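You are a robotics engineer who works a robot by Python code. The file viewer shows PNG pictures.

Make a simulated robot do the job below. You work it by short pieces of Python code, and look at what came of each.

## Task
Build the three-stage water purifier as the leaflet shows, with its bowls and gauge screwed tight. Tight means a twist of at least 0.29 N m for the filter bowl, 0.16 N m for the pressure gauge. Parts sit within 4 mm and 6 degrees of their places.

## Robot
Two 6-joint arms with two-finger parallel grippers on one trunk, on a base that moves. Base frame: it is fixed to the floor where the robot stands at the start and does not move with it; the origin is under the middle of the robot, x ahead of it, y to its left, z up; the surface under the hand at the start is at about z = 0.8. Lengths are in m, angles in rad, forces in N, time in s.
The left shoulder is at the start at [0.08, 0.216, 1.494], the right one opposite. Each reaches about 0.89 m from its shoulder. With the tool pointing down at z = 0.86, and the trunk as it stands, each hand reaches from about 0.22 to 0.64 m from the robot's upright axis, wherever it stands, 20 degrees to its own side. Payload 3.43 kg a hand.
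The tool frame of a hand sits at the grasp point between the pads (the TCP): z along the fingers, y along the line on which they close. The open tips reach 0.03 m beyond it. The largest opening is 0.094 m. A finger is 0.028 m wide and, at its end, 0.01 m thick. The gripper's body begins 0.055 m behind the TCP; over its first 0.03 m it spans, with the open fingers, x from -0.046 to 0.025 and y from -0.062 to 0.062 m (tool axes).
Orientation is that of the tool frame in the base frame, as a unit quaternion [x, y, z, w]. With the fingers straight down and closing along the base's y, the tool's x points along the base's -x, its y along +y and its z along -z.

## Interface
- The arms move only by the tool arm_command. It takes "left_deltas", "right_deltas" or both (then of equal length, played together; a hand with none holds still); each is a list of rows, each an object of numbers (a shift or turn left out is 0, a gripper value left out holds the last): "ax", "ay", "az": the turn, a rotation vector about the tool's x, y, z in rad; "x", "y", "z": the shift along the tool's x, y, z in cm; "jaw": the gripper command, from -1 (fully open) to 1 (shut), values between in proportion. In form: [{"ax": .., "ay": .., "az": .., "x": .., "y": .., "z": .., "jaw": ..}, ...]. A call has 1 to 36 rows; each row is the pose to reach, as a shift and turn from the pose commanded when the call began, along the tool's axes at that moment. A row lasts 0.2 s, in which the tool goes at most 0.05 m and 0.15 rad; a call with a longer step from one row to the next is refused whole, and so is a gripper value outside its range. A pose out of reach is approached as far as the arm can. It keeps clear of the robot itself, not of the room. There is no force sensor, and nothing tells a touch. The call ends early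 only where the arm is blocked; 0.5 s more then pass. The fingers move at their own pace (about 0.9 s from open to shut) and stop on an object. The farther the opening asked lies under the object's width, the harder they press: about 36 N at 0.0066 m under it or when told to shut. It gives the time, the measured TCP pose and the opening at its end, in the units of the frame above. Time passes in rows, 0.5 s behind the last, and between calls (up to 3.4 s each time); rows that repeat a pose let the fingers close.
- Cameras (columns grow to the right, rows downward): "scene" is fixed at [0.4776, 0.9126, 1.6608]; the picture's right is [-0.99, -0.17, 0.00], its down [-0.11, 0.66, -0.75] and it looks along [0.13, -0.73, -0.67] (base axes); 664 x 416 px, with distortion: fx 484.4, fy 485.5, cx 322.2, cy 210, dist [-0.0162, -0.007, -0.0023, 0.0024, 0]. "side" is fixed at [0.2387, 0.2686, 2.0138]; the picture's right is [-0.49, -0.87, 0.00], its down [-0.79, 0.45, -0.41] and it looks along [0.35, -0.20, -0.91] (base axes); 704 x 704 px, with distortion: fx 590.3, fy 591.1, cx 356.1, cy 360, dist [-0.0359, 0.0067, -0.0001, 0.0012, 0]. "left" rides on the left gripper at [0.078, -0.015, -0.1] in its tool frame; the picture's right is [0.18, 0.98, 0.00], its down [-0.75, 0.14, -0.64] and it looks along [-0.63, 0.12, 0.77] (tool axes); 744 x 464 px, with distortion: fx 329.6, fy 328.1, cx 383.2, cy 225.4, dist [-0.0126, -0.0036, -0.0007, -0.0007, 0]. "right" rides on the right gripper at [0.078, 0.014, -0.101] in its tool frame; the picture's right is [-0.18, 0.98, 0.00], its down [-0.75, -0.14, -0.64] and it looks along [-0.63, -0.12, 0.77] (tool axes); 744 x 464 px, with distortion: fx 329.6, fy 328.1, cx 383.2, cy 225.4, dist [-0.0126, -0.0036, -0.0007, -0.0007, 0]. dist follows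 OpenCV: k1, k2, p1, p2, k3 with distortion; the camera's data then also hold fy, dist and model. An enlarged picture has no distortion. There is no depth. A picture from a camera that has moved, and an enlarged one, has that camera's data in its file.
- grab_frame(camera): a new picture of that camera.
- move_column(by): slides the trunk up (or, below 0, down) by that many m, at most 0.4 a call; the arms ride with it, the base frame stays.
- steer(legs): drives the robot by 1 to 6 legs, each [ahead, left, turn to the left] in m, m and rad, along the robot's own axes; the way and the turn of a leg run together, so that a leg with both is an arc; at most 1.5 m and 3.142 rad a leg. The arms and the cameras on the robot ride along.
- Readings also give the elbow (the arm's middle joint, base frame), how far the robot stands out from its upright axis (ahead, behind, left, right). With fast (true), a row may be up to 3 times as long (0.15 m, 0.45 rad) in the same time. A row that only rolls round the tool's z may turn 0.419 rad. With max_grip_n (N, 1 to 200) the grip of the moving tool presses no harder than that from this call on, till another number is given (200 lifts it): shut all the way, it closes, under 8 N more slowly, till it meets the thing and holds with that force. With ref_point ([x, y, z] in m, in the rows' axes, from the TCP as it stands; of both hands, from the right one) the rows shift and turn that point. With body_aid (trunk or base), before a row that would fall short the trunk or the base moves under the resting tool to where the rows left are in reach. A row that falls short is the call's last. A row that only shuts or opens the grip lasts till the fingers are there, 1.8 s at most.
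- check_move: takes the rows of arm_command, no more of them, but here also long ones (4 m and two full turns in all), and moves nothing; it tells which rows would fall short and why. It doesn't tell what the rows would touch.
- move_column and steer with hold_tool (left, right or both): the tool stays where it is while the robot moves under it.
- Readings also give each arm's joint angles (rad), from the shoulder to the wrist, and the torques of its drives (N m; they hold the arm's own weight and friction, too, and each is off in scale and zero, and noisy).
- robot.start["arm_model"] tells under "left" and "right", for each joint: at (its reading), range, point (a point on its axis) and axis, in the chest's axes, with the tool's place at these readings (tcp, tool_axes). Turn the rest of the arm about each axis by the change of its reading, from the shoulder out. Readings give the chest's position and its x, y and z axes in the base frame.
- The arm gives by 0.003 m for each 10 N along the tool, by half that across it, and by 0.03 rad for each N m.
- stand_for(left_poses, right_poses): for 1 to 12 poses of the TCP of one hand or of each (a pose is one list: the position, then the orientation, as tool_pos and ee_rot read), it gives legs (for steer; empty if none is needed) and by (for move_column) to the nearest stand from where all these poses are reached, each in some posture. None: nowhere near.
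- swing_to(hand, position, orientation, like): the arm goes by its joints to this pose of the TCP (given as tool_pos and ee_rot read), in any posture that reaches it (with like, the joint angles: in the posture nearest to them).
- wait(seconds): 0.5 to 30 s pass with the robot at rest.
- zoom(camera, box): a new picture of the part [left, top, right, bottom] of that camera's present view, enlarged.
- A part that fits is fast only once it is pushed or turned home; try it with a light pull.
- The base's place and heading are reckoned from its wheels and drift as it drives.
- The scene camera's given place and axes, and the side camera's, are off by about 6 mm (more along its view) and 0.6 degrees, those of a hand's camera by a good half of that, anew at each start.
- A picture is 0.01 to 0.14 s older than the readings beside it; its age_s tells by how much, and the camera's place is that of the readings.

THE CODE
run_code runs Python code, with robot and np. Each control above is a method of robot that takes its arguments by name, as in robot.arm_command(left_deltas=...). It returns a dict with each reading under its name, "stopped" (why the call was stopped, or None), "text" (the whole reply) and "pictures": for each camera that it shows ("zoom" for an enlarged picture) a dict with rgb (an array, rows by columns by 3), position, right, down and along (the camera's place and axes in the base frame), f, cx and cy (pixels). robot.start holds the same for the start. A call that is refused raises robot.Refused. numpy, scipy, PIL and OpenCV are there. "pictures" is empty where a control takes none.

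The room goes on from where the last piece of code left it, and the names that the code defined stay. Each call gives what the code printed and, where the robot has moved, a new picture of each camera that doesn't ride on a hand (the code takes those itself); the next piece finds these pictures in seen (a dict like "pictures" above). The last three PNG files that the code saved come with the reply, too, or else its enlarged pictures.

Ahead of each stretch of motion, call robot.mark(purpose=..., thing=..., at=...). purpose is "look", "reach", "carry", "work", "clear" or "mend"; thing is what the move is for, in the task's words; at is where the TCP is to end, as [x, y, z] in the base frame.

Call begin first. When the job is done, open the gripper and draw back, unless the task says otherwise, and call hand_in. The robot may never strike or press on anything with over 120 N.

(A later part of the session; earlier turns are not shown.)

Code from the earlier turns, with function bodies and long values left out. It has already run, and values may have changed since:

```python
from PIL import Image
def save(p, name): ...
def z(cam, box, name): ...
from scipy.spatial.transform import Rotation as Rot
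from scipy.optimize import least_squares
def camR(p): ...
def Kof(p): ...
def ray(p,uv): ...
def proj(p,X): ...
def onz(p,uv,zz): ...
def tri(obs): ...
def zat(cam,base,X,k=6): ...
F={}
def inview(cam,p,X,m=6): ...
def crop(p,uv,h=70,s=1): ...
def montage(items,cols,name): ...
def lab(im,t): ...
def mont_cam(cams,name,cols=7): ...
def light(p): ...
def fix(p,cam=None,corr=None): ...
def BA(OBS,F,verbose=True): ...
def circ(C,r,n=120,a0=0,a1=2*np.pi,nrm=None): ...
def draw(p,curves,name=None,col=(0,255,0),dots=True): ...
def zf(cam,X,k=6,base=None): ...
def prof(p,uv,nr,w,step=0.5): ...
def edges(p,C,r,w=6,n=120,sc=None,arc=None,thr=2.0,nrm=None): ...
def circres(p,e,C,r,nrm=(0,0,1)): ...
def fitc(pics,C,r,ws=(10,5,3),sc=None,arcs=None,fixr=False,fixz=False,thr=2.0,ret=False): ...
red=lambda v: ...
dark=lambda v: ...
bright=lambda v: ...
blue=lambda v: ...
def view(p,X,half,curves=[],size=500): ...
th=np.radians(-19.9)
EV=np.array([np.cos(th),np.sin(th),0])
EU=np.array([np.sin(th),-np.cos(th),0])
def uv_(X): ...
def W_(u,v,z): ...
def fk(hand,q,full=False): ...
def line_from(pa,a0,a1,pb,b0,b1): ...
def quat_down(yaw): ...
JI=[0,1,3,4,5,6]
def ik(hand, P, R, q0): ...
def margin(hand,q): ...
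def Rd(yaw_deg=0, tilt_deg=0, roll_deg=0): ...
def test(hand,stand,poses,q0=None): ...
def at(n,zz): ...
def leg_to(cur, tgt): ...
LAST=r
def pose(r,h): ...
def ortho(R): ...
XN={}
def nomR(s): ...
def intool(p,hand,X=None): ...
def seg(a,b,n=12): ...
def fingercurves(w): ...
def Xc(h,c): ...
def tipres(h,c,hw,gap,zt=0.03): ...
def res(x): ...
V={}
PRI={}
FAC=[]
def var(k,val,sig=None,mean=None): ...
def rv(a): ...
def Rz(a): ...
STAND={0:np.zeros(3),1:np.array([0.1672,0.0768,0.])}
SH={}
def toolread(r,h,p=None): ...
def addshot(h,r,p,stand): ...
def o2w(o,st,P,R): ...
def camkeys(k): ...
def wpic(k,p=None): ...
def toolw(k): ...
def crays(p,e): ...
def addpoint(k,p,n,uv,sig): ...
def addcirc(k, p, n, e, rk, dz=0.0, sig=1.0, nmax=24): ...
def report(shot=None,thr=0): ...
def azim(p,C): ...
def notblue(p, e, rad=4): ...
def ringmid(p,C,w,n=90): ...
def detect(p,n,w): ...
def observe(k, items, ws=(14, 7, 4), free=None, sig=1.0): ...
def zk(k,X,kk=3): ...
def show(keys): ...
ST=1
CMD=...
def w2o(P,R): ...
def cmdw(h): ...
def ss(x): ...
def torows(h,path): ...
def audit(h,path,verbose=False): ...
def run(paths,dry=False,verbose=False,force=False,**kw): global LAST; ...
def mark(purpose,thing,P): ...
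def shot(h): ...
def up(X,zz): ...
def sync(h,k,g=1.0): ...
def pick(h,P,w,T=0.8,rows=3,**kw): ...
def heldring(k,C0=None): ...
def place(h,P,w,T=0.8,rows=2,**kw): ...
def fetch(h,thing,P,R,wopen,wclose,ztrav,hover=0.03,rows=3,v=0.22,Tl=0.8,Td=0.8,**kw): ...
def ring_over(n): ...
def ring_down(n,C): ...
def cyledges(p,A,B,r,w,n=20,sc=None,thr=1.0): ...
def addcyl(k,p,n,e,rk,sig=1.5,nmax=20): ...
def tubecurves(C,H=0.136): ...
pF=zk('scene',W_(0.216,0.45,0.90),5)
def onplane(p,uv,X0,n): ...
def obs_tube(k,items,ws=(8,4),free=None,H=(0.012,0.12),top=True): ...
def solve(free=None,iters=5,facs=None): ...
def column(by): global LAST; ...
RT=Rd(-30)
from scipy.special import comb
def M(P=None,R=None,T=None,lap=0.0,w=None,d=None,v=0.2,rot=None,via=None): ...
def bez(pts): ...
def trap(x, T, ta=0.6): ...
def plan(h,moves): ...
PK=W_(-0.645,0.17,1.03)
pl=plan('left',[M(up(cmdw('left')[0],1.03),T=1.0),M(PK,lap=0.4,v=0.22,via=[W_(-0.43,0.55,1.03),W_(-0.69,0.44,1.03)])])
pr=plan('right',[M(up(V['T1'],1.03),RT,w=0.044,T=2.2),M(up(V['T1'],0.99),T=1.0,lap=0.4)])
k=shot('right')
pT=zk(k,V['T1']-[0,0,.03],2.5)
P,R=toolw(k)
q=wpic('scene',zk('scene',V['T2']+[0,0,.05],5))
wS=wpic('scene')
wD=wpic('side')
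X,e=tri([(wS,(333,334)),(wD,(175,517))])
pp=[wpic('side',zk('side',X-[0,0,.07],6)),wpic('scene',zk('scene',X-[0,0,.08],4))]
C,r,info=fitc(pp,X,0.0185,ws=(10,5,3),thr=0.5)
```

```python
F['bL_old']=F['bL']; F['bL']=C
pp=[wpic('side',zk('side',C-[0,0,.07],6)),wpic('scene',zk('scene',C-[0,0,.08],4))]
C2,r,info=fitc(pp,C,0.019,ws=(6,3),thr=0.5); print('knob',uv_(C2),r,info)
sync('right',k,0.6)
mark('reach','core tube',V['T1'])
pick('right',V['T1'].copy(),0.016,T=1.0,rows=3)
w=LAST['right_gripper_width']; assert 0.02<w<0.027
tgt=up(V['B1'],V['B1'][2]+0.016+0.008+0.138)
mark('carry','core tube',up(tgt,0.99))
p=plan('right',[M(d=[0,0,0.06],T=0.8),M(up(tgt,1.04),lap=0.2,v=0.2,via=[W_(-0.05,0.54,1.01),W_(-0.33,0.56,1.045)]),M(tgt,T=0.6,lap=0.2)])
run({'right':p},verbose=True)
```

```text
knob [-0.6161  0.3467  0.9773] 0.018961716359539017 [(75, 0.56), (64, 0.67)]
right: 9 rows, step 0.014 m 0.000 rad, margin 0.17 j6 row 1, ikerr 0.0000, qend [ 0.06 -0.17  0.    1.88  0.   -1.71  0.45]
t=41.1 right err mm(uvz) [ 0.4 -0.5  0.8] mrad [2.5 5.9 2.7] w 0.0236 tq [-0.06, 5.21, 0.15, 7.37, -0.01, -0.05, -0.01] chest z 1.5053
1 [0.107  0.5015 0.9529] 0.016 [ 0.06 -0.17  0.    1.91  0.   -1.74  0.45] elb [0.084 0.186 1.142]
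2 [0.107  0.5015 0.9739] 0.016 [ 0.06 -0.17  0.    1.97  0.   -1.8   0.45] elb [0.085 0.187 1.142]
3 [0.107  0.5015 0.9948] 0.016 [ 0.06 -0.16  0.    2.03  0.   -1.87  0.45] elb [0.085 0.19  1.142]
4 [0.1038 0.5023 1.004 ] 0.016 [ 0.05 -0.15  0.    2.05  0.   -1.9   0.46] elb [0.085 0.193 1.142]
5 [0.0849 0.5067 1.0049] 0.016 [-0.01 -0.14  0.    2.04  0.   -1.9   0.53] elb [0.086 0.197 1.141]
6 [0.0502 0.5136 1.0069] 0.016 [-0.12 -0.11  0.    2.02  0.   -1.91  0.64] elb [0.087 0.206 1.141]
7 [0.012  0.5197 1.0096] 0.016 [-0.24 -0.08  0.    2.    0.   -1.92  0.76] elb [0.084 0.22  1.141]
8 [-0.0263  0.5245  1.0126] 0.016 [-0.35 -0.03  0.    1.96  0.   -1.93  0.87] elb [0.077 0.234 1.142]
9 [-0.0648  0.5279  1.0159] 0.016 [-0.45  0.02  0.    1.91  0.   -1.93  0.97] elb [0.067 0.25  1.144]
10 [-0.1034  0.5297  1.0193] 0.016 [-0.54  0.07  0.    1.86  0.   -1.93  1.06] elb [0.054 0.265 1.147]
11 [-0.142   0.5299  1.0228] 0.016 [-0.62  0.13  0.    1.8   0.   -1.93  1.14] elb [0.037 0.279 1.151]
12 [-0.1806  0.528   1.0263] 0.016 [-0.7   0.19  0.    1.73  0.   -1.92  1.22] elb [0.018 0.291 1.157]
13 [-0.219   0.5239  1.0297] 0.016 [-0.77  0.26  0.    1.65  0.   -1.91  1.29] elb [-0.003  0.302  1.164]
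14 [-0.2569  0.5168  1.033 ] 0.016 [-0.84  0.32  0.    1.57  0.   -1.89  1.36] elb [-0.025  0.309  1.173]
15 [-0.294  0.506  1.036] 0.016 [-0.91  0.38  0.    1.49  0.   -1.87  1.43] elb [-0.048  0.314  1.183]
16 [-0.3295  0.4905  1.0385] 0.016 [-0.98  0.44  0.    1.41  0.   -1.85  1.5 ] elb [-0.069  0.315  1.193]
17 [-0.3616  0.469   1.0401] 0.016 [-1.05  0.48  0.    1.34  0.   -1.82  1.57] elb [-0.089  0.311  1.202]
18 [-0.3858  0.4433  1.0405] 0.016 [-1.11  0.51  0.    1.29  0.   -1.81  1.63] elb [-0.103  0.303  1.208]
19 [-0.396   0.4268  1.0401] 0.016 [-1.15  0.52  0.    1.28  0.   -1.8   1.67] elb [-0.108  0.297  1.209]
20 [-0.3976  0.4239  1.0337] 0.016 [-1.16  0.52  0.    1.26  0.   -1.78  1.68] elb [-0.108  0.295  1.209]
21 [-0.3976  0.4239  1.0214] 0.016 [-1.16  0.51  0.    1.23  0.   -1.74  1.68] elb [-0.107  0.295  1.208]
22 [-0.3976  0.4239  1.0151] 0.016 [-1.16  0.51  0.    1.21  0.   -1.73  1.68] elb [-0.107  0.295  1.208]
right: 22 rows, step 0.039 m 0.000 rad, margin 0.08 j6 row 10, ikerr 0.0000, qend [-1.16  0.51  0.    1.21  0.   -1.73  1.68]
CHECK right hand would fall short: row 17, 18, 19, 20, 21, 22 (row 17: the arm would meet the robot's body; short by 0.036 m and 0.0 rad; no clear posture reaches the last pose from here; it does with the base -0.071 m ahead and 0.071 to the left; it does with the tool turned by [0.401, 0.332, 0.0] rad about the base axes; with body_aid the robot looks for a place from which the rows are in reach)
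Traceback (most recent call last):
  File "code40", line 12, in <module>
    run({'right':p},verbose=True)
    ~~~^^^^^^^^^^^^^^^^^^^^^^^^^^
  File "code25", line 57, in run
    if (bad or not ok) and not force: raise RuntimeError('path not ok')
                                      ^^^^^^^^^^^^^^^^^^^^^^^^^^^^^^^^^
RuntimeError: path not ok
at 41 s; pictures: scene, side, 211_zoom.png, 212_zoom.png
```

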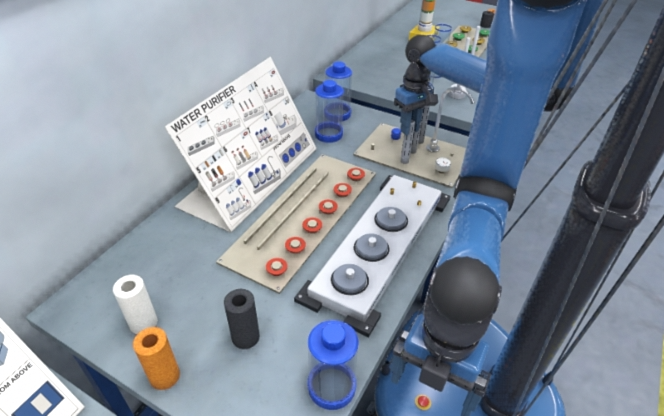

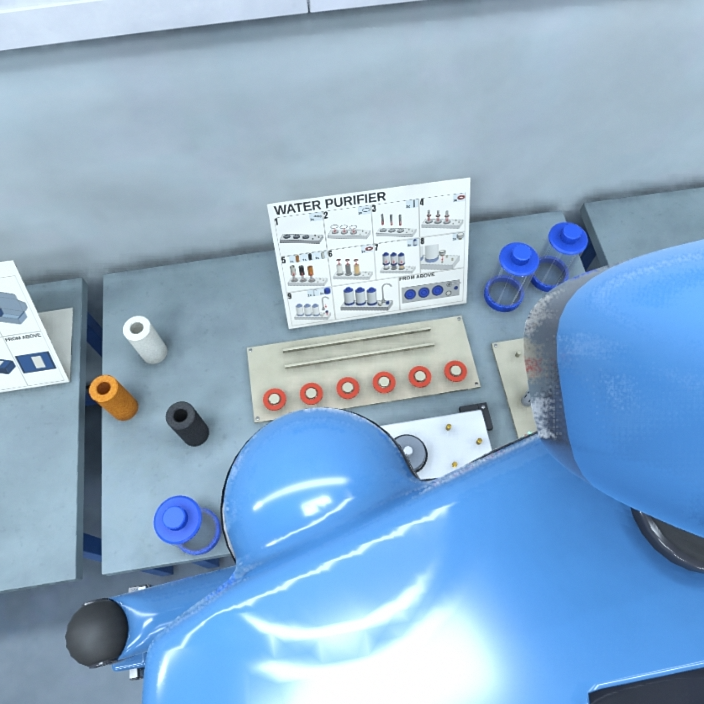

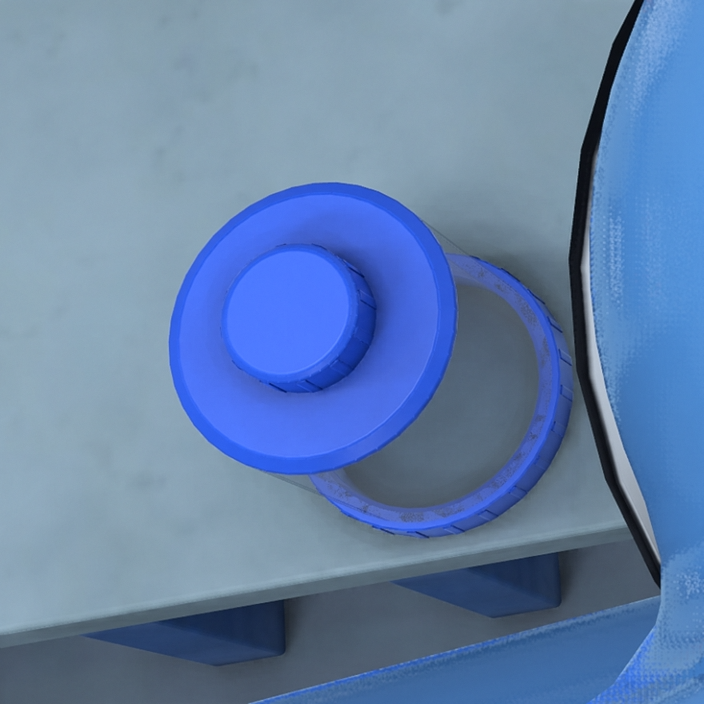

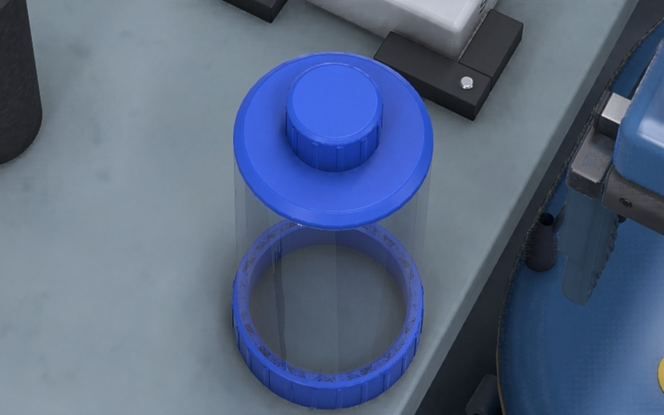

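```python
S2=(-0.38,0.10,0,1.505)
qr=[0,0,0,1.9,0,-1.9,0]
test('right',S2,[('T3',up(V['T3'],0.95),Rd(-35)),('T2',up(V['T2'],1.02),Rd(-35))]+[(n,up(V[n],zz),Rd(-30)) for n in('B1','B2','B3') for zz in(0.99,1.025)]+[(n,up(V[n],0.846),Rd(-30)) for n in('G1','G6')],qr)
mark('carry','core tube',up(V['B1'],0.99))
p=plan('right',[M(d=[0,0,0.076],T=1.0),M(d=W_(-0.02,0.06,0),lap=0.4,T=1.0)])
run({'right':p})
def drive(u,v,hdg=0.0,stand=None):
    global LAST,ST
    c0=np.array(LAST['chest position']); A0=ortho(np.array(LAST['chest axes']).T); h0=np.arctan2(A0[1,0],A0[0,0])
    o=V['odo%d'%ST]; cw,_=o2w(o,ST,c0,np.eye(3)); hw=h0+o[5]
    T=W_(u,v,0); leg=leg_to((cw[0],cw[1],hw),(T[0],T[1],th+np.radians(hdg)))
    if abs(leg[2])<0.012: leg=leg_to((cw[0],cw[1],hw),(T[0],T[1],hw))
    print('leg',leg)
    r=robot.steer(legs=[leg]); print(r['text']); LAST=r
    c1=np.array(r['chest position']); A1=ortho(np.array(r['chest axes']).T); h1=np.arctan2(A1[1,0],A1[0,0])
    c1[:2]=r['robot x, y, heading'][:2]; c0[:2]=BASEXY[0]; BASEXY[0]=c1[:2].copy()
    D=Rz(h1-h0)
    for h in CMD:
        z0=CMD[h][0][2]; CMD[h][0]=D@(CMD[h][0]-c0)+c1; CMD[h][0][2]=z0; CMD[h][1]=D@CMD[h][1]
    n=max(STAND)+1; STAND[n]=np.r_[c1[:2],0]; pw,_=o2w(o,ST,STAND[n],np.eye(3))
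    var('odo%d'%n,np.r_[(pw-STAND[n])[:2],0,0,0,o[5]],[.01,.01,.0004,.0005,.0005,.02]); ST=n
    for h in CMD: print(h,'err',(uv_(toolread(r,h)[0]-CMD[h][0])*1000).round(1),uv_(cmdw(h)[0]))
BASEXY=[np.array([0.1672,0.0768])]
drive(-0.38,0.10)
```

```text
T3         err 0.000 margin 0.44 (j6) q [ 0.88  0.44  0.    1.12 -0.   -1.57 -0.27] elbow [-0.019  0.299  1.194]
T2         err 0.000 margin 0.15 (j6) q [ 0.8   0.31  0.    1.54 -0.   -1.85 -0.19] elbow [-0.059  0.281  1.172]
B1         err 0.000 margin 0.15 (j6) q [-0.76 -0.04  0.    1.9   0.   -1.85  1.29] elbow [-0.18   0.196  1.142]
B1         err 0.000 margin 0.04 (j6) q [-0.76 -0.02  0.    1.98  0.   -1.97  1.29] elbow [-0.185  0.202  1.142]
B2         err 0.000 margin 0.16 (j6) q [-0.47 -0.22  0.    2.07  0.   -1.85  0.99] elbow [-0.145  0.142  1.143]
B2         err 0.000 margin 0.04 (j6) q [-0.47 -0.2   0.    2.16  0.   -1.96  0.99] elbow [-0.149  0.149  1.143]
B3         err 0.000 margin 0.17 (j6) q [-0.05 -0.3   0.    2.14  0.   -1.83  0.58] elbow [-0.16   0.107  1.148]
B3         err 0.000 margin 0.06 (j6) q [-0.05 -0.28  0.    2.23  0.   -1.95  0.58] elbow [-0.161  0.115  1.147]
G1         err 0.000 margin 0.40 (j4) q [-0.57  0.54  0.    0.62  0.   -1.16  1.1 ] elbow [-0.282  0.362  1.213]
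G6         err 0.000 margin 0.69 (j6) q [ 0.31  0.28  0.    1.04 -0.   -1.32  0.21] elbow [-0.123  0.308  1.167]
right: 8 rows, step 0.023 m 0.000 rad, margin 0.06 j6 row 5, ikerr 0.0000, qend [-0.    0.02  0.    1.92  0.   -1.94  0.52]
t=43.0 right err mm(uvz) [-0.9 -1.8  2. ] mrad [1.5 4.2 3.2] w 0.0236 tq [-0.56, 8.79, 0.36, 7.1, -0.07, 0.06, 0.01] chest z 1.5053
leg [-0.0315666037181351, 0.24990709740450595, 0.0]
t: 45.5
left_tool_pos: [0.4325, 0.8027, 1.0298]
left_ee_rot: [-0.579, 0.815, 0.0, 0.002]
left_gripper_width: 0.0939
left_joint angles: [1.712, -0.108, 0.0, 2.098, 0.0, -1.99, -0.138]
left_joint torques: [0.34, 8.03, 0.84, 8.16, 0.11, 0.05, 0.13]
left_elbow: [0.3731, 0.5027, 1.1399]
right_tool_pos: [0.5597, -0.0173, 1.0202]
right_ee_rot: [0.417, 0.909, 0.0, 0.0]
right_gripper_width: 0.0236
right_joint angles: [-0.007, 0.016, 0.0, 1.937, -0.002, -1.953, 0.524]
right_joint torques: [0.11, 8.38, 0.42, 6.93, 0.02, -0.06, -0.07]
right_elbow: [0.2692, 0.0872, 1.1448]
trunk travel left (down, up): [-0.835, 0.005]
robot x, y, heading: [0.2253, 0.3259, -0.346]
stands out: [0.48, 0.399, 0.56, 0.35]
chest position: [0.2249, 0.3281, 1.5044]
chest axes: [[0.9424, -0.3346, -0.0006], [0.3346, 0.9424, 0.0016], [0.0001, -0.0017, 1.0]]
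left err [-2.3 -0.7  0.7] [-0.8997  0.1389  1.03  ]
right err [-2.6 -3.   0.9] [-0.1693  0.5343  1.0199]
at 45 s; pictures: scene, side
```

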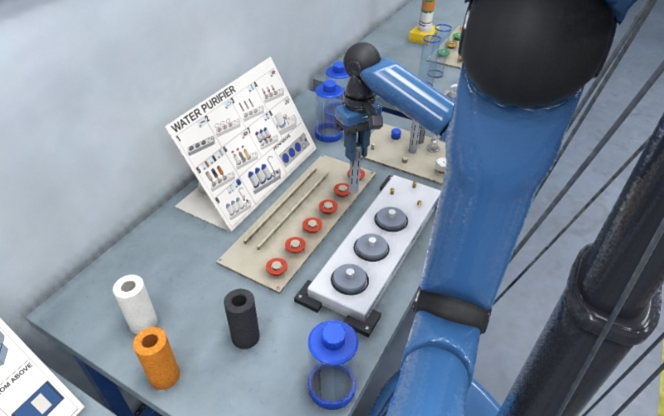

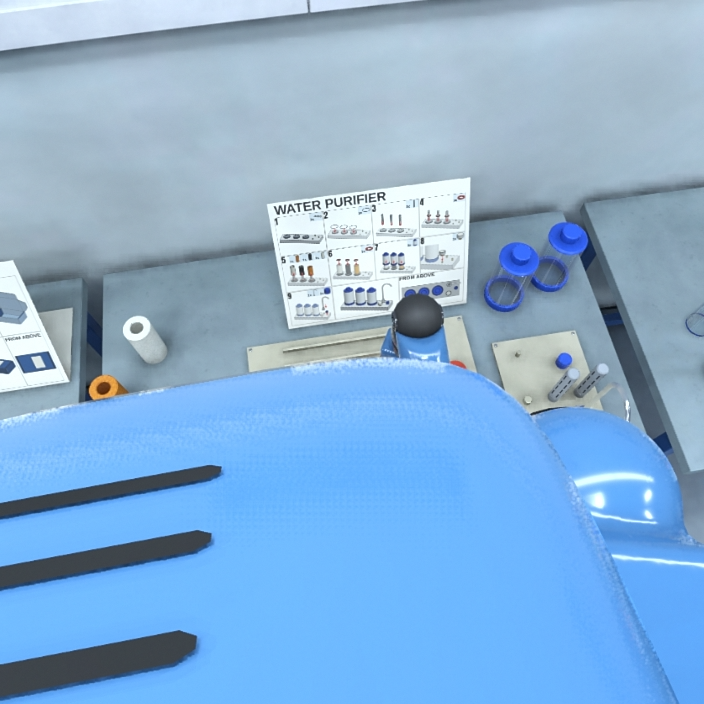

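```python
c1=np.r_[BASEXY[0],0]; D=Rz(-0.0045)
for h in CMD: CMD[h][0]=D@(CMD[h][0]-c1)+c1; CMD[h][1]=D@CMD[h][1]
def camtool(h,p):
    R=camR(p)@XN[h][1].T; return np.array(p['position'])-R@XN[h][0],R
def shot2(h):
    p=robot.grab_frame(camera=h)['pictures'][h]; k=addshot(h,LAST,p,ST)
    SH[k]['P'],SH[k]['R']=camtool(h,p); PRI[k]=(np.zeros(6),np.array([.001]*3+[.002]*3)); return k
k=shot2('right'); kl=shot2('left')
for h,kk in(('right',k),('left',kl)): print(h,uv_(SH[kk]['P']-CMD[h][0])*1000,Rot.from_matrix(SH[kk]['R']@CMD[h][1].T).as_rotvec()*1000)
cur=[circ(V['G%d'%i],0.025,30) for i in range(1,7)]+[circ(V['B%d'%i],0.035,40) for i in(1,2,3)]
draw(wpic(k),cur,'a.png'); draw(wpic(kl),cur,'b.png')
```

```text
right [-4.357  -2.1863  0.0676] [1.1186 0.6788 5.777 ]
left [-3.1846 -4.451   0.5779] [3.2437 0.4254 3.854 ]
at 45 s; pictures: a.png, b.png
```

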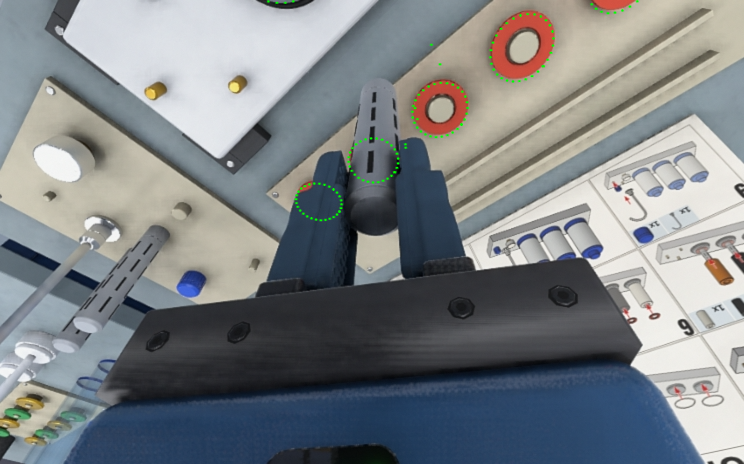

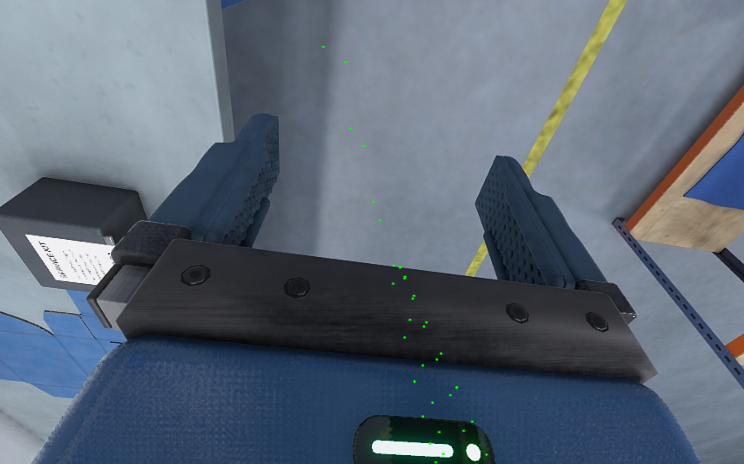

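```python
D=Rz(0.0045)
for h in CMD: CMD[h][0]=D@(CMD[h][0]-c1)+c1+W_(-0.0022,-0.0012,0); CMD[h][1]=D@CMD[h][1]
for h,kk in(('right',k),('left',kl)): print(h,uv_(SH[kk]['P']-CMD[h][0])*1000,Rot.from_matrix(SH[kk]['R']@CMD[h][1].T).as_rotvec()*1000)
pic=SH[k]['pic']
observe(k,[(n,pic) for n in('G3','G4')],(6,3,2))
observe(k,[(n,zk(k,V[n],4)) for n in('G3','G4')],(6,4))
pT2=zk(k,V['T2']-[0,0,.06],3.5); obs_tube(k,[('T2',pT2)],(8,4),free=[k,'odo2'],top=False)
sd=solve(); show(['odo2',k,'Xright']); report(k)
def axisres(p,e,A,B,r):
    v=np.atleast_2d(ray(p,e)); ax=(B-A)/np.linalg.norm(B-A); n=np.cross(v,ax); n/=np.linalg.norm(n,axis=1)[:,None]
    w=A-p['position']; t=np.einsum('ij,ij->i',np.cross(np.tile(w,(len(v),1)),ax),np.cross(v,ax))/np.linalg.norm(np.cross(v,ax),axis=1)**2
    return (np.abs(n@w)-r)*p['f']/t
def heldcyl(k,r,z0,z1,seg_,kk=2.5,scene=True,xy0=(0,0),name='a.png',end=True,rend=None,w0=10):
    P,R=toolw(k); x=np.r_[xy0,xy0,z1]   # axis xy at z0, xy at z1, end z
    mid=P+R@np.array([0,0,(seg_[0]+z1)/2]); pics=[wpic(k,zk(k,mid,kk))]
    if scene: pics.append(wpic('scene',zk('scene',mid,6 if r<0.02 else 5)))
    def AB(x): return P+R@np.r_[x[:2],z0],P+R@np.r_[x[2:4],z1]
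    def pt(x,zz): A,B=AB(x); return A+(B-A)*(zz-z0)/(z1-z0)
    for w in(w0,5,3):
        E=[notblue(q,cyledges(q,pt(x,seg_[0]),pt(x,seg_[1]),r,w,30)) for q in pics]
        A,B=AB(x); nr=(A-B)/np.linalg.norm(A-B)
        E2=[edges(q,pt(x,x[4]),rend or r,w,24,None,(azim(q,B)+np.pi-1.1,azim(q,B)+np.pi+1.1),1.0,nrm=nr) if end else [] for q in pics]
        def res(y):
            A,B=AB(y); nr=(A-B)/np.linalg.norm(A-B)
            return np.concatenate([axisres(q,e,A,B,r) for q,e in zip(pics,E) if len(e)>1]+[circres(q,e,pt(y,y[4]),rend or r,nr) for q,e in zip(pics,E2) if len(e)>1]+[(y[:2]-xy0)/.002,(y[2:4]-y[:2])/.004,[(y[4]-z1)/.002]])
        s=least_squares(res,x,loss='cauchy',f_scale=max(1,w/4),x_scale=.001); x=s.x
    A,B=AB(x); nr=(A-B)/np.linalg.norm(A-B); B=pt(x,x[4])
    print('held axis',x,'n',[len(e) for e in E],[len(e) for e in E2],'med',np.median(np.abs(s.fun)).round(2))
    ims=[draw(q,[circ(B,r,30,nrm=nr),circ(pt(x,seg_[0]),r,30,nrm=nr)]) for q in pics]
    H=max(i.shape[0] for i in ims); Image.fromarray(np.concatenate([np.pad(i,((0,H-i.shape[0]),(0,0),(0,0))) for i in ims],1)).save(name)
    return B,nr,R.T@(B-P)
B,nr,off=heldcyl(k,0.0124,0.0,0.138,(0.04,0.13)); print(off,nr)
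```

```text
right [-0.2059 -1.941   0.0676] [1.1171 0.6813 1.277 ]
left [-0.8295 -0.9282  0.5779] [ 3.2427  0.4327 -0.646 ]
odo2 [ 0.0019 -0.0007 -0.     -0.      0.     -0.009 ] [0.0015 0.0015 0.0004 0.0005 0.0005 0.0023]
sh11 [ 0.     -0.     -0.0002  0.0006 -0.0009  0.    ] [0.001  0.001  0.0006 0.0017 0.0016 0.002 ]
Xright [ 0.0027  0.0003  0.0015 -0.0017  0.0055 -0.    ] [0.0002 0.0004 0.0007 0.0014 0.0013 0.0012]
sh11/G3:0.5 sh11/G3:0.1 sh11/G4:0.4 sh11/G4:0.2 sh11/G3:0.2 sh11/G3:0.2 sh11/G4:0.1 sh11/G4:0.2 sh11/T2:0.2
held axis [-0.0006 -0.0006 -0.0011  0.0003  0.1355] n [40, 56] [24, 24] med 0.26
[-0.0011  0.0003  0.1355] [-0.0068 -0.0018  1.    ]
at 45 s; pictures: a.png
```

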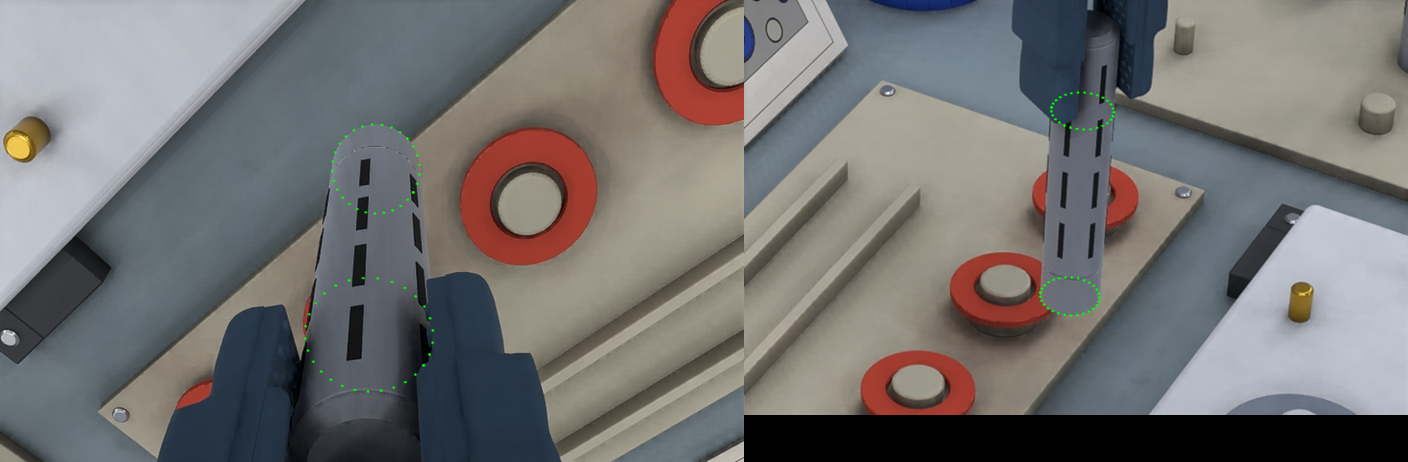

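```python
def tube_measure(n):
    k=shot('right'); pic=SH[k]['pic']
    names=[b for b in('B1','B2','B3') if inview('right',wpic(k),V[b],20)]
    observe(k,[(b,pic) for b in names],(4,2),free=[k,'odo%d'%ST])
    observe(k,[(b,zk(k,V[b],3)) for b in names],(5,3),free=[k,'odo%d'%ST])
    solve(); report(k)
    P,R=toolw(k); print('tool-cmd',uv_(P-cmdw('right')[0]))
    B,nr,off=heldcyl(k,0.0124,0.0,0.136,(0.04,0.128)); print('off',off,'axis',nr,'end - boss',uv_(B-V[n]))
    return k,B
tgt=up(V['B1'],V['B1'][2]+0.016+0.008)-RT@np.r_[off[:2],0.1365]
mark('carry','core tube',up(tgt,0.989))
p=plan('right',[M(up(tgt,1.024),v=0.2,via=[W_(-0.33,0.54,1.024)]),M(tgt,T=0.6,lap=0.2)])
run({'right':p})
k,B=tube_measure('B1')
```

```text
right: 12 rows, step 0.038 m 0.000 rad, margin 0.04 j6 row 9, ikerr 0.0000, qend [-0.76 -0.04  0.    1.97 -0.   -1.93  1.28]
t=48.1 right err mm(uvz) [-1.5 -3.5  0.9] mrad [-1.9 -0.   1.6] w 0.0236 tq [-0.9, 7.55, 0.26, 7.2, -0.12, -0.03, 0.03] chest z 1.5032
sh13/B1:0.3 sh13/B2:0.3 sh13/B3:0.3 sh13/B3:0.2 sh13/B1:0.2 sh13/B2:0.1 sh13/B3:0.1 sh13/B3:0.1
tool-cmd [-0.0006 -0.0032  0.0008]
held axis [ 0.0005 -0.0002 -0.0018  0.0005  0.1395] n [49, 55] [22, 16] med 0.63
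off [-0.0019  0.0005  0.1395] axis [-0.0138  0.0112  0.9998] end - boss [ 0.0008 -0.0036  0.0217]
at 48 s; pictures: scene, side, a.png
```

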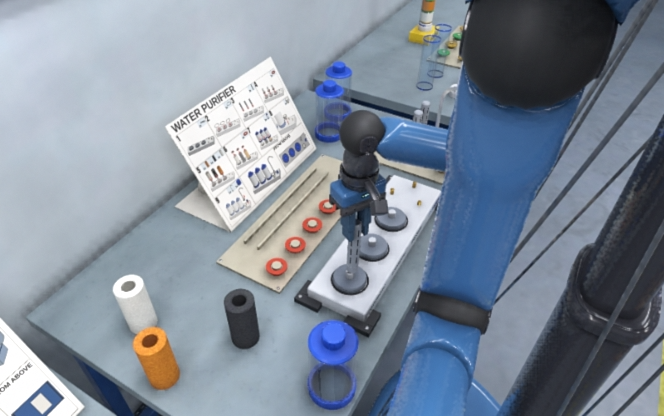

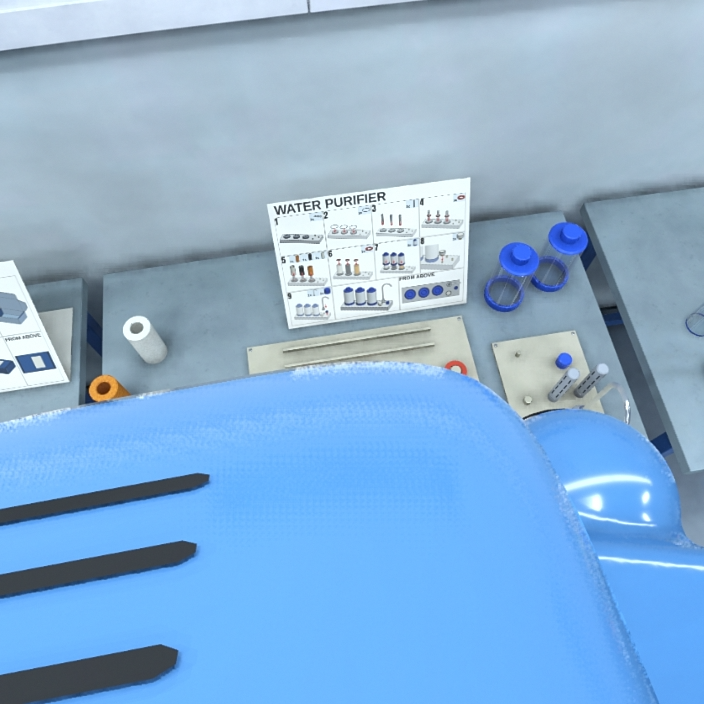

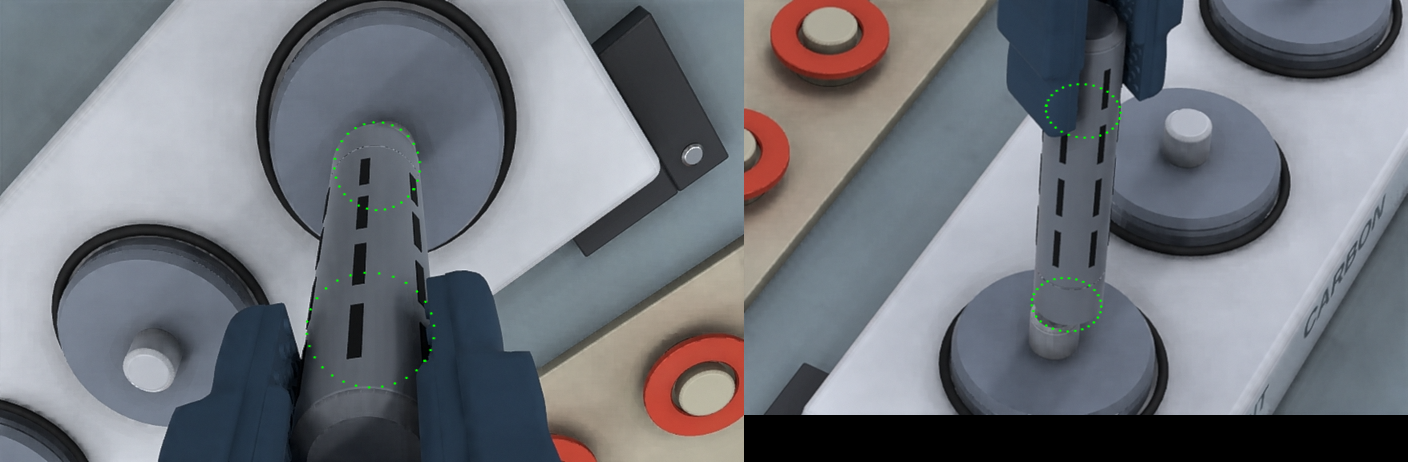

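```python
k1=k
k=shot2('right'); print(SH[k]['pic']['position']-SH[k1]['pic']['position'],SH[k]['pic']['age_s'])
observe(k,[(b,zk(k,V[b],3)) for b in('B1','B2')],(8,5,3),free=[k]); report(k)
P,R=toolw(k); print('tool-cmd',uv_(P-cmdw('right')[0]),'vs before',uv_(P-toolw(k1)[0]))
off=np.array([-0.0011,0.0003,0.1355]); B=P+R@off; print(uv_(B-V['B1']))
q=wpic('scene',zk('scene',B,6)); q2=wpic(k,zk(k,B,5))
cur=[circ(B,0.0124,30),circ(V['B1'],0.035,50),circ(V['B1'],0.009,24)]
montage([view(q,B-[0,0,.01],0.042,cur,700)['im'],view(q2,B-[0,0,.01],0.042,cur,700)['im']],2,'a.png')
```

```text
[0. 0. 0.] 0.115
sh14/B1:1.0 sh14/B2:0.3
tool-cmd [ 0.0022 -0.0017 -0.004 ] vs before [ 0.0028  0.0015 -0.0048]
[ 0.0032 -0.0029  0.0209]
at 48 s; pictures: a.png
```

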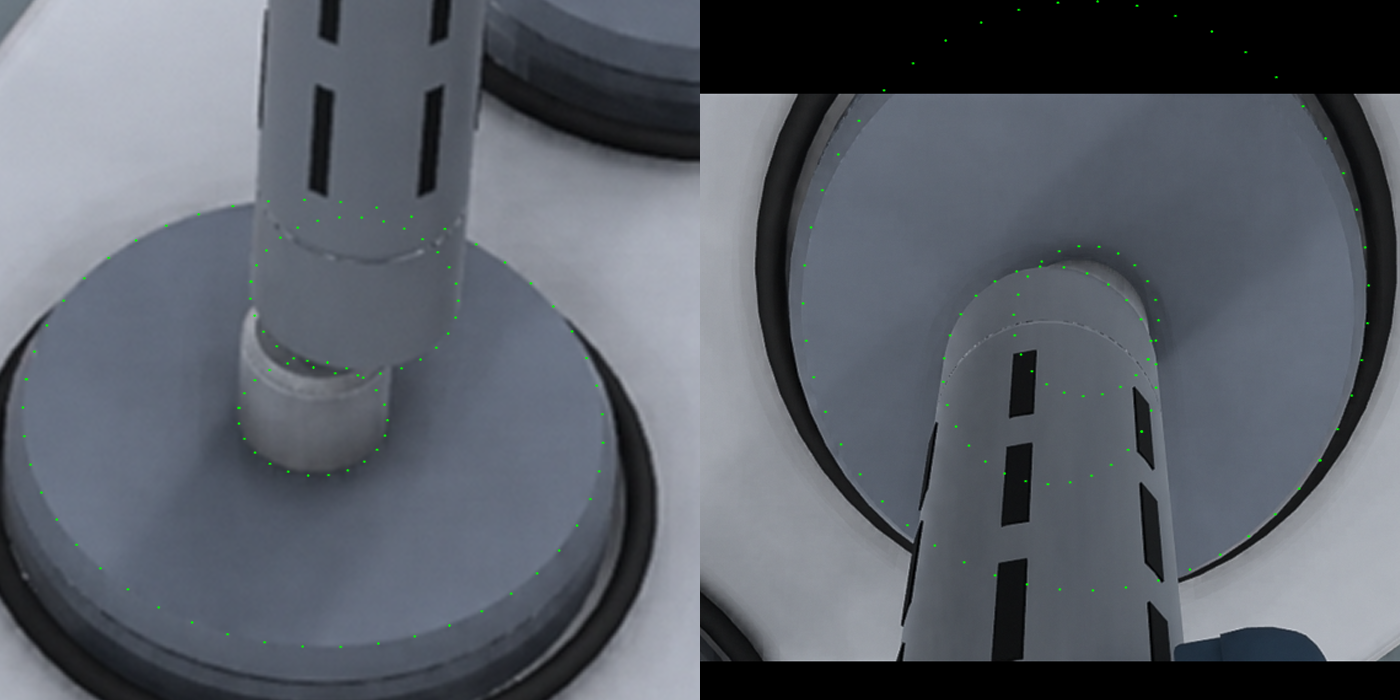

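```python
def dropshot(k):
    FAC[:]=[f for f in FAC if f[2][0]!=k]
dropshot(k); k=k1
P,R=toolw(k); B=P+R@off; print(uv_(B-V['B1']))
q2=wpic(k,zk(k,B,5))
cur=[circ(B,0.0124,30),circ(V['B1'],0.035,50),circ(V['B1'],0.009,24)]
montage([view(q,B-[0,0,.01],0.042,cur,700)['im'],view(q2,B-[0,0,.01],0.042,cur,700)['im']],2,'a.png')
```

```text
[ 0.0006 -0.0043  0.0256]
at 48 s; pictures: a.png
```

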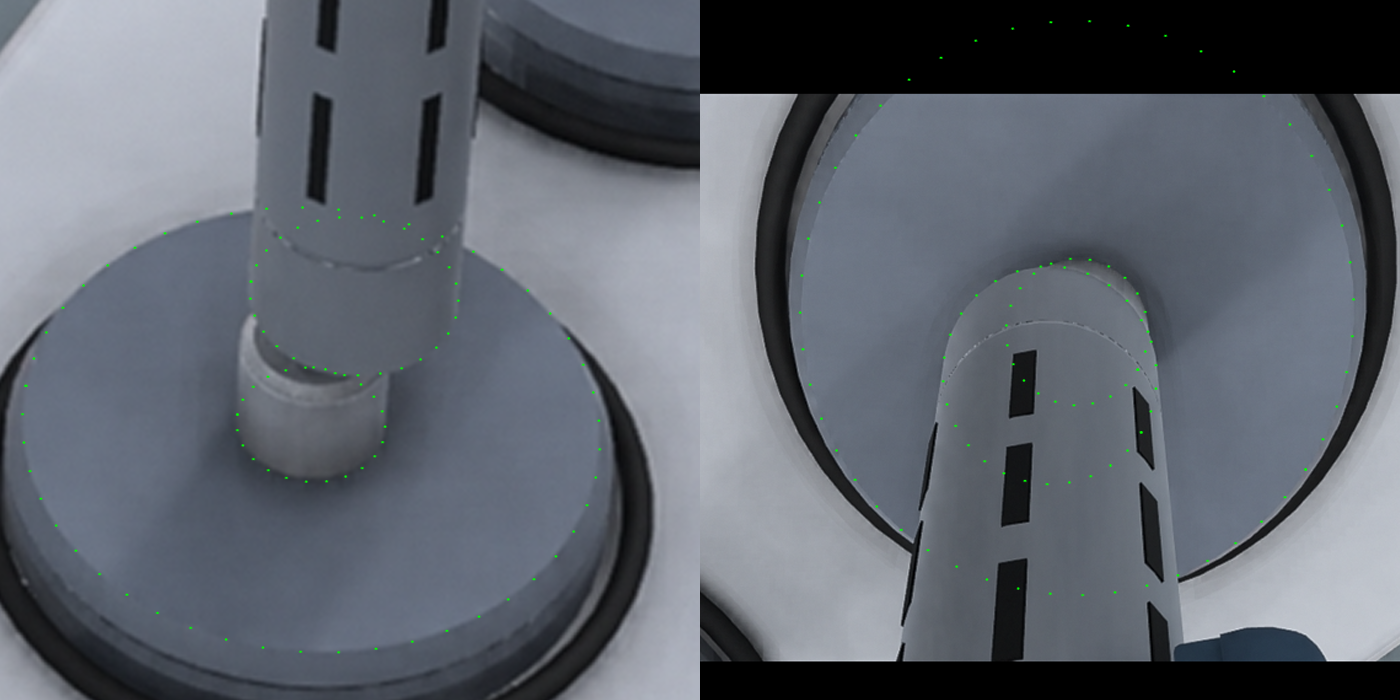

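```python
def jac(h,r):
    q=np.array(r[h+'_joint angles']); p,R,pts,axs=fk(h,q,True)
    return np.array([np.r_[np.cross(axs[i],p-pts[i]),axs[i]] for i in JI]).T
sync('right',k,0.8)
d=V['B1']-B; tq0=np.array(LAST['right_joint torques'])
p=plan('right',[M(d=[d[0],d[1],0],T=0.4),M(d=[0,0,d[2]-0.001],T=1.4,lap=0.2)])
run({'right':p+[p[-1]]})
def seat_measure(n,off,name='a.png'):
    k=shot('right'); observe(k,[(b,zk(k,V[b],3)) for b in('B1','B2','B3') if inview('right',wpic(k),V[b],20)],(4,3),free=[k]); report(k)
    P,R=toolw(k); print('tool-cmd',uv_(P-cmdw('right')[0])); B=P+R@off; print('end - boss',uv_(B-V[n]))
    q=wpic('scene',zk('scene',B,6)); q2=wpic(k,zk(k,B,5))
    cur=[circ(B,0.0124,20),circ(V[n],0.035,50)]
    montage([view(q,B,0.042,cur,600)['im'],view(q2,B,0.042,cur,600)['im']],2,name)
    return k,B
k,B=seat_measure('B1',off)
```

```text
right: 9 rows, step 0.007 m 0.000 rad, margin 0.07 j6 row 1, ikerr 0.0000, qend [-0.75 -0.05  0.    1.91  0.   -1.85  1.27]
t=50.0 right err mm(uvz) [-0.7 -0.8  2.5] mrad [-2.5  3.8  2.5] w 0.0236 tq [0.03, 6.94, 0.44, 6.58, 0.13, 0.31, -0.04] chest z 1.5032
sh15/B1:0.1 sh15/B2:0.1 sh15/B2:0.1 sh15/B3:0.1 sh15/B3:0.1
tool-cmd [-0.0001 -0.0001  0.0022]
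end - boss [-0.      0.0002  0.001 ]
at 50 s; pictures: scene, side, a.png
```

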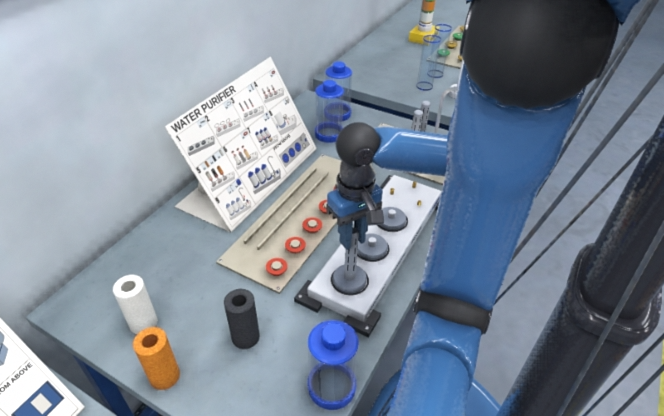

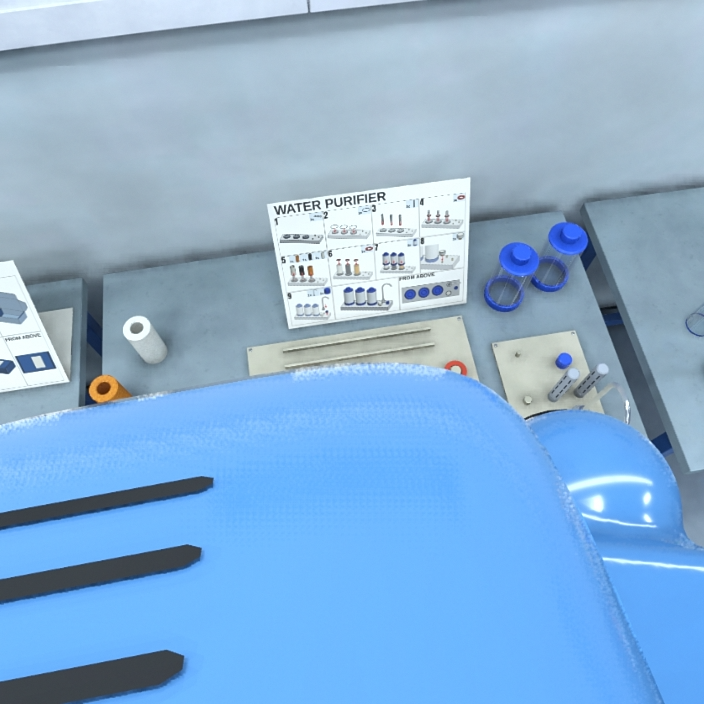

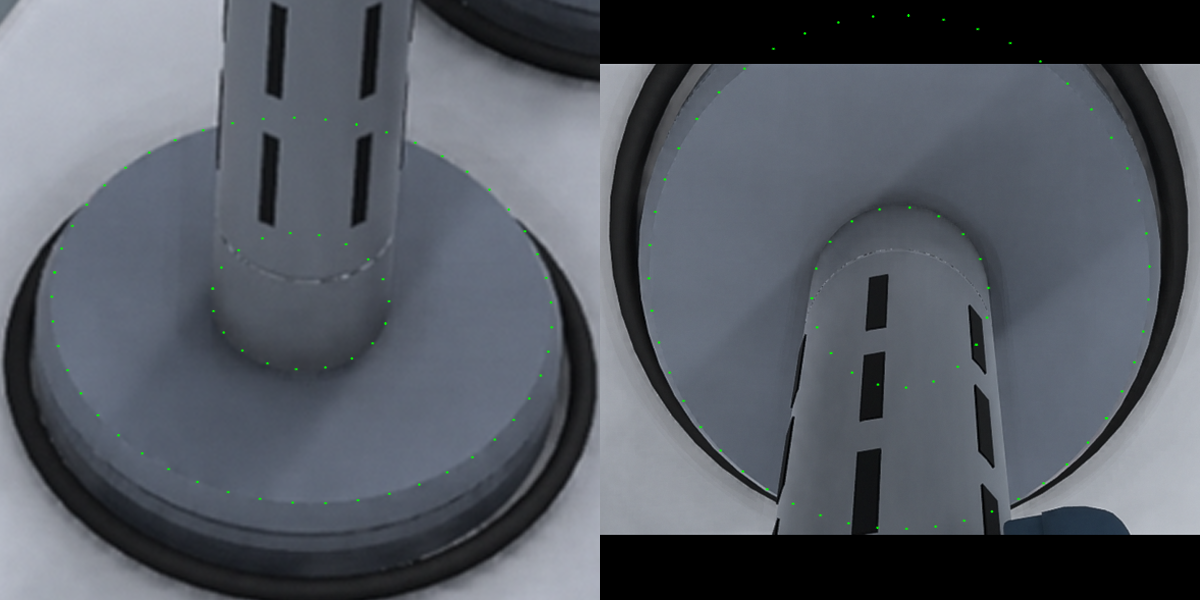

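```python
def wrench(h,r,tq0):
    J=jac(h,r); dt=(np.array(r[h+'_joint torques'])-tq0)[JI]
    sg=np.array([.3,.3,.25,.08,.08,.05]); lam=np.array([1/30]*3+[1/1.]*3)
    A=np.r_[J.T/sg[:,None],np.diag(lam)]; f=np.linalg.lstsq(A,np.r_[dt/sg,np.zeros(6)],rcond=None)[0]
    return f.round(2)
mark('work','core tube',cmdw('right')[0]-[0,0,.004])
p=plan('right',[M(d=[0,0,-0.004],T=0.6)]); run({'right':p+[p[-1]]}); print('force by the arm',wrench('right',LAST,tq0))
k,B=seat_measure('B1',off)
p=plan('right',[M(d=[0,0,0.008],T=0.6)]); run({'right':p+[p[-1]]}); print('force by the arm',wrench('right',LAST,tq0))
k,B=seat_measure('B1',off,'b.png')
```

```text
right: 4 rows, step 0.002 m 0.000 rad, margin 0.16 j6 row 1, ikerr 0.0000, qend [-0.75 -0.05  0.    1.89  0.   -1.84  1.27]
t=50.9 right err mm(uvz) [-0.8 -1.   6.5] mrad [-1.3  2.1  2.5] w 0.0236 tq [-0.29, 3.28, 0.28, 2.9, 0.03, 0.7, 0.05] chest z 1.503
force by the arm [  1.94  -0.47 -15.81   0.7   -0.01  -0.02]
sh16/B1:0.1 sh16/B2:0.1 sh16/B2:0.0 sh16/B3:0.1 sh16/B3:0.1
tool-cmd [-0.0001 -0.0002  0.0062]
end - boss [-0.0001  0.0003  0.0011]
right: 4 rows, step 0.004 m 0.000 rad, margin 0.14 j6 row 3, ikerr 0.0000, qend [-0.75 -0.05  0.    1.91  0.   -1.87  1.27]
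t=51.8 right err mm(uvz) [-0.4 -1.1 -1.6] mrad [-1.3  1.3  2. ] w 0.0236 tq [-0.54, 10.21, 0.44, 8.65, 0.4, 0.35, -0.05] chest z 1.5022
force by the arm [3.03 1.23 3.96 0.38 0.7  0.08]
sh17/B1:0.1 sh17/B2:0.1 sh17/B2:0.1 sh17/B3:0.1 sh17/B3:0.1
tool-cmd [-0.0001 -0.0002 -0.0018]
end - boss [-0.0001  0.0003  0.0011]
at 52 s; pictures: scene, side, a.png, b.png
```

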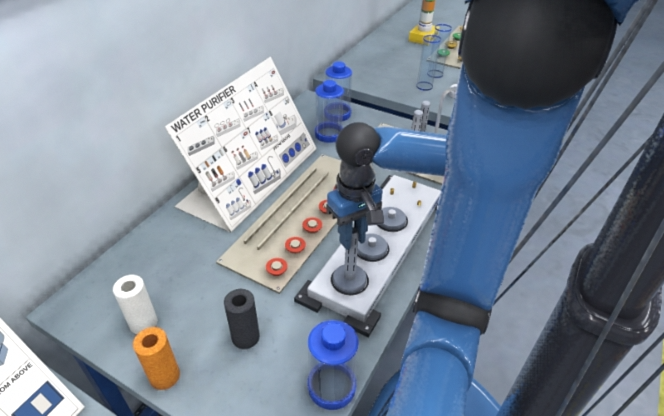

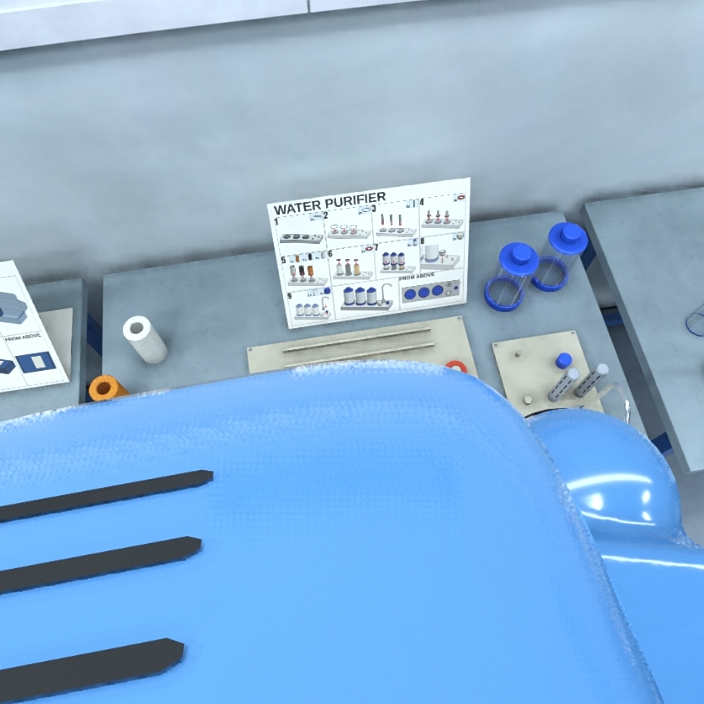

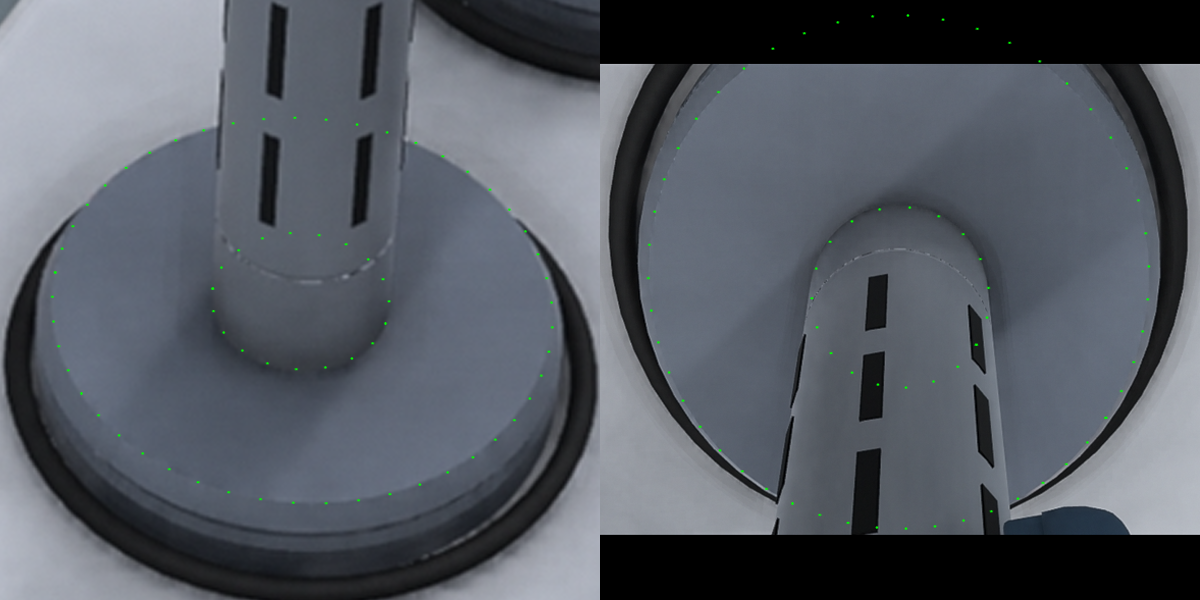

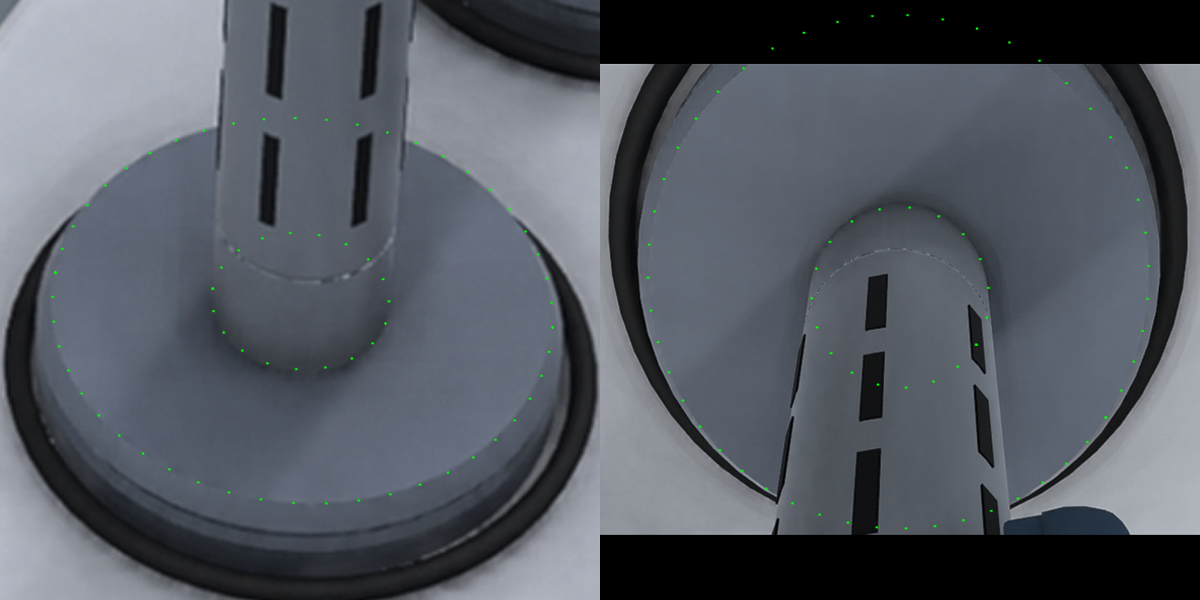

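```python
def faucet_curve(base,ang,H=0.172,Rr=0.045,sweep=2.6,n=40):
    d=np.cos(ang)*EU+np.sin(ang)*EV; a=np.linspace(0,sweep,n)
    return np.r_[np.linspace(base+[0,0,.04],base+[0,0,H],20),base+np.outer(Rr*(1-np.cos(a)),d)+np.outer(H+Rr*np.sin(a),[0,0,1])]
fb0=W_(0.2109,0.4523,0.806)
qD=wpic('side',zk('side',fb0+[0,0,.17],6)); qS=wpic('scene',pF); qH=wpic('sh10')
cur=[faucet_curve(fb0,-np.pi/2),circ(fb0+[0,0,.005],0.02,24)]
draw(qD,cur,'a.png'); draw(qS,cur,'b.png'); draw(qH,cur,'c.png')
```

```text
at 52 s; pictures: a.png, b.png, c.png
```

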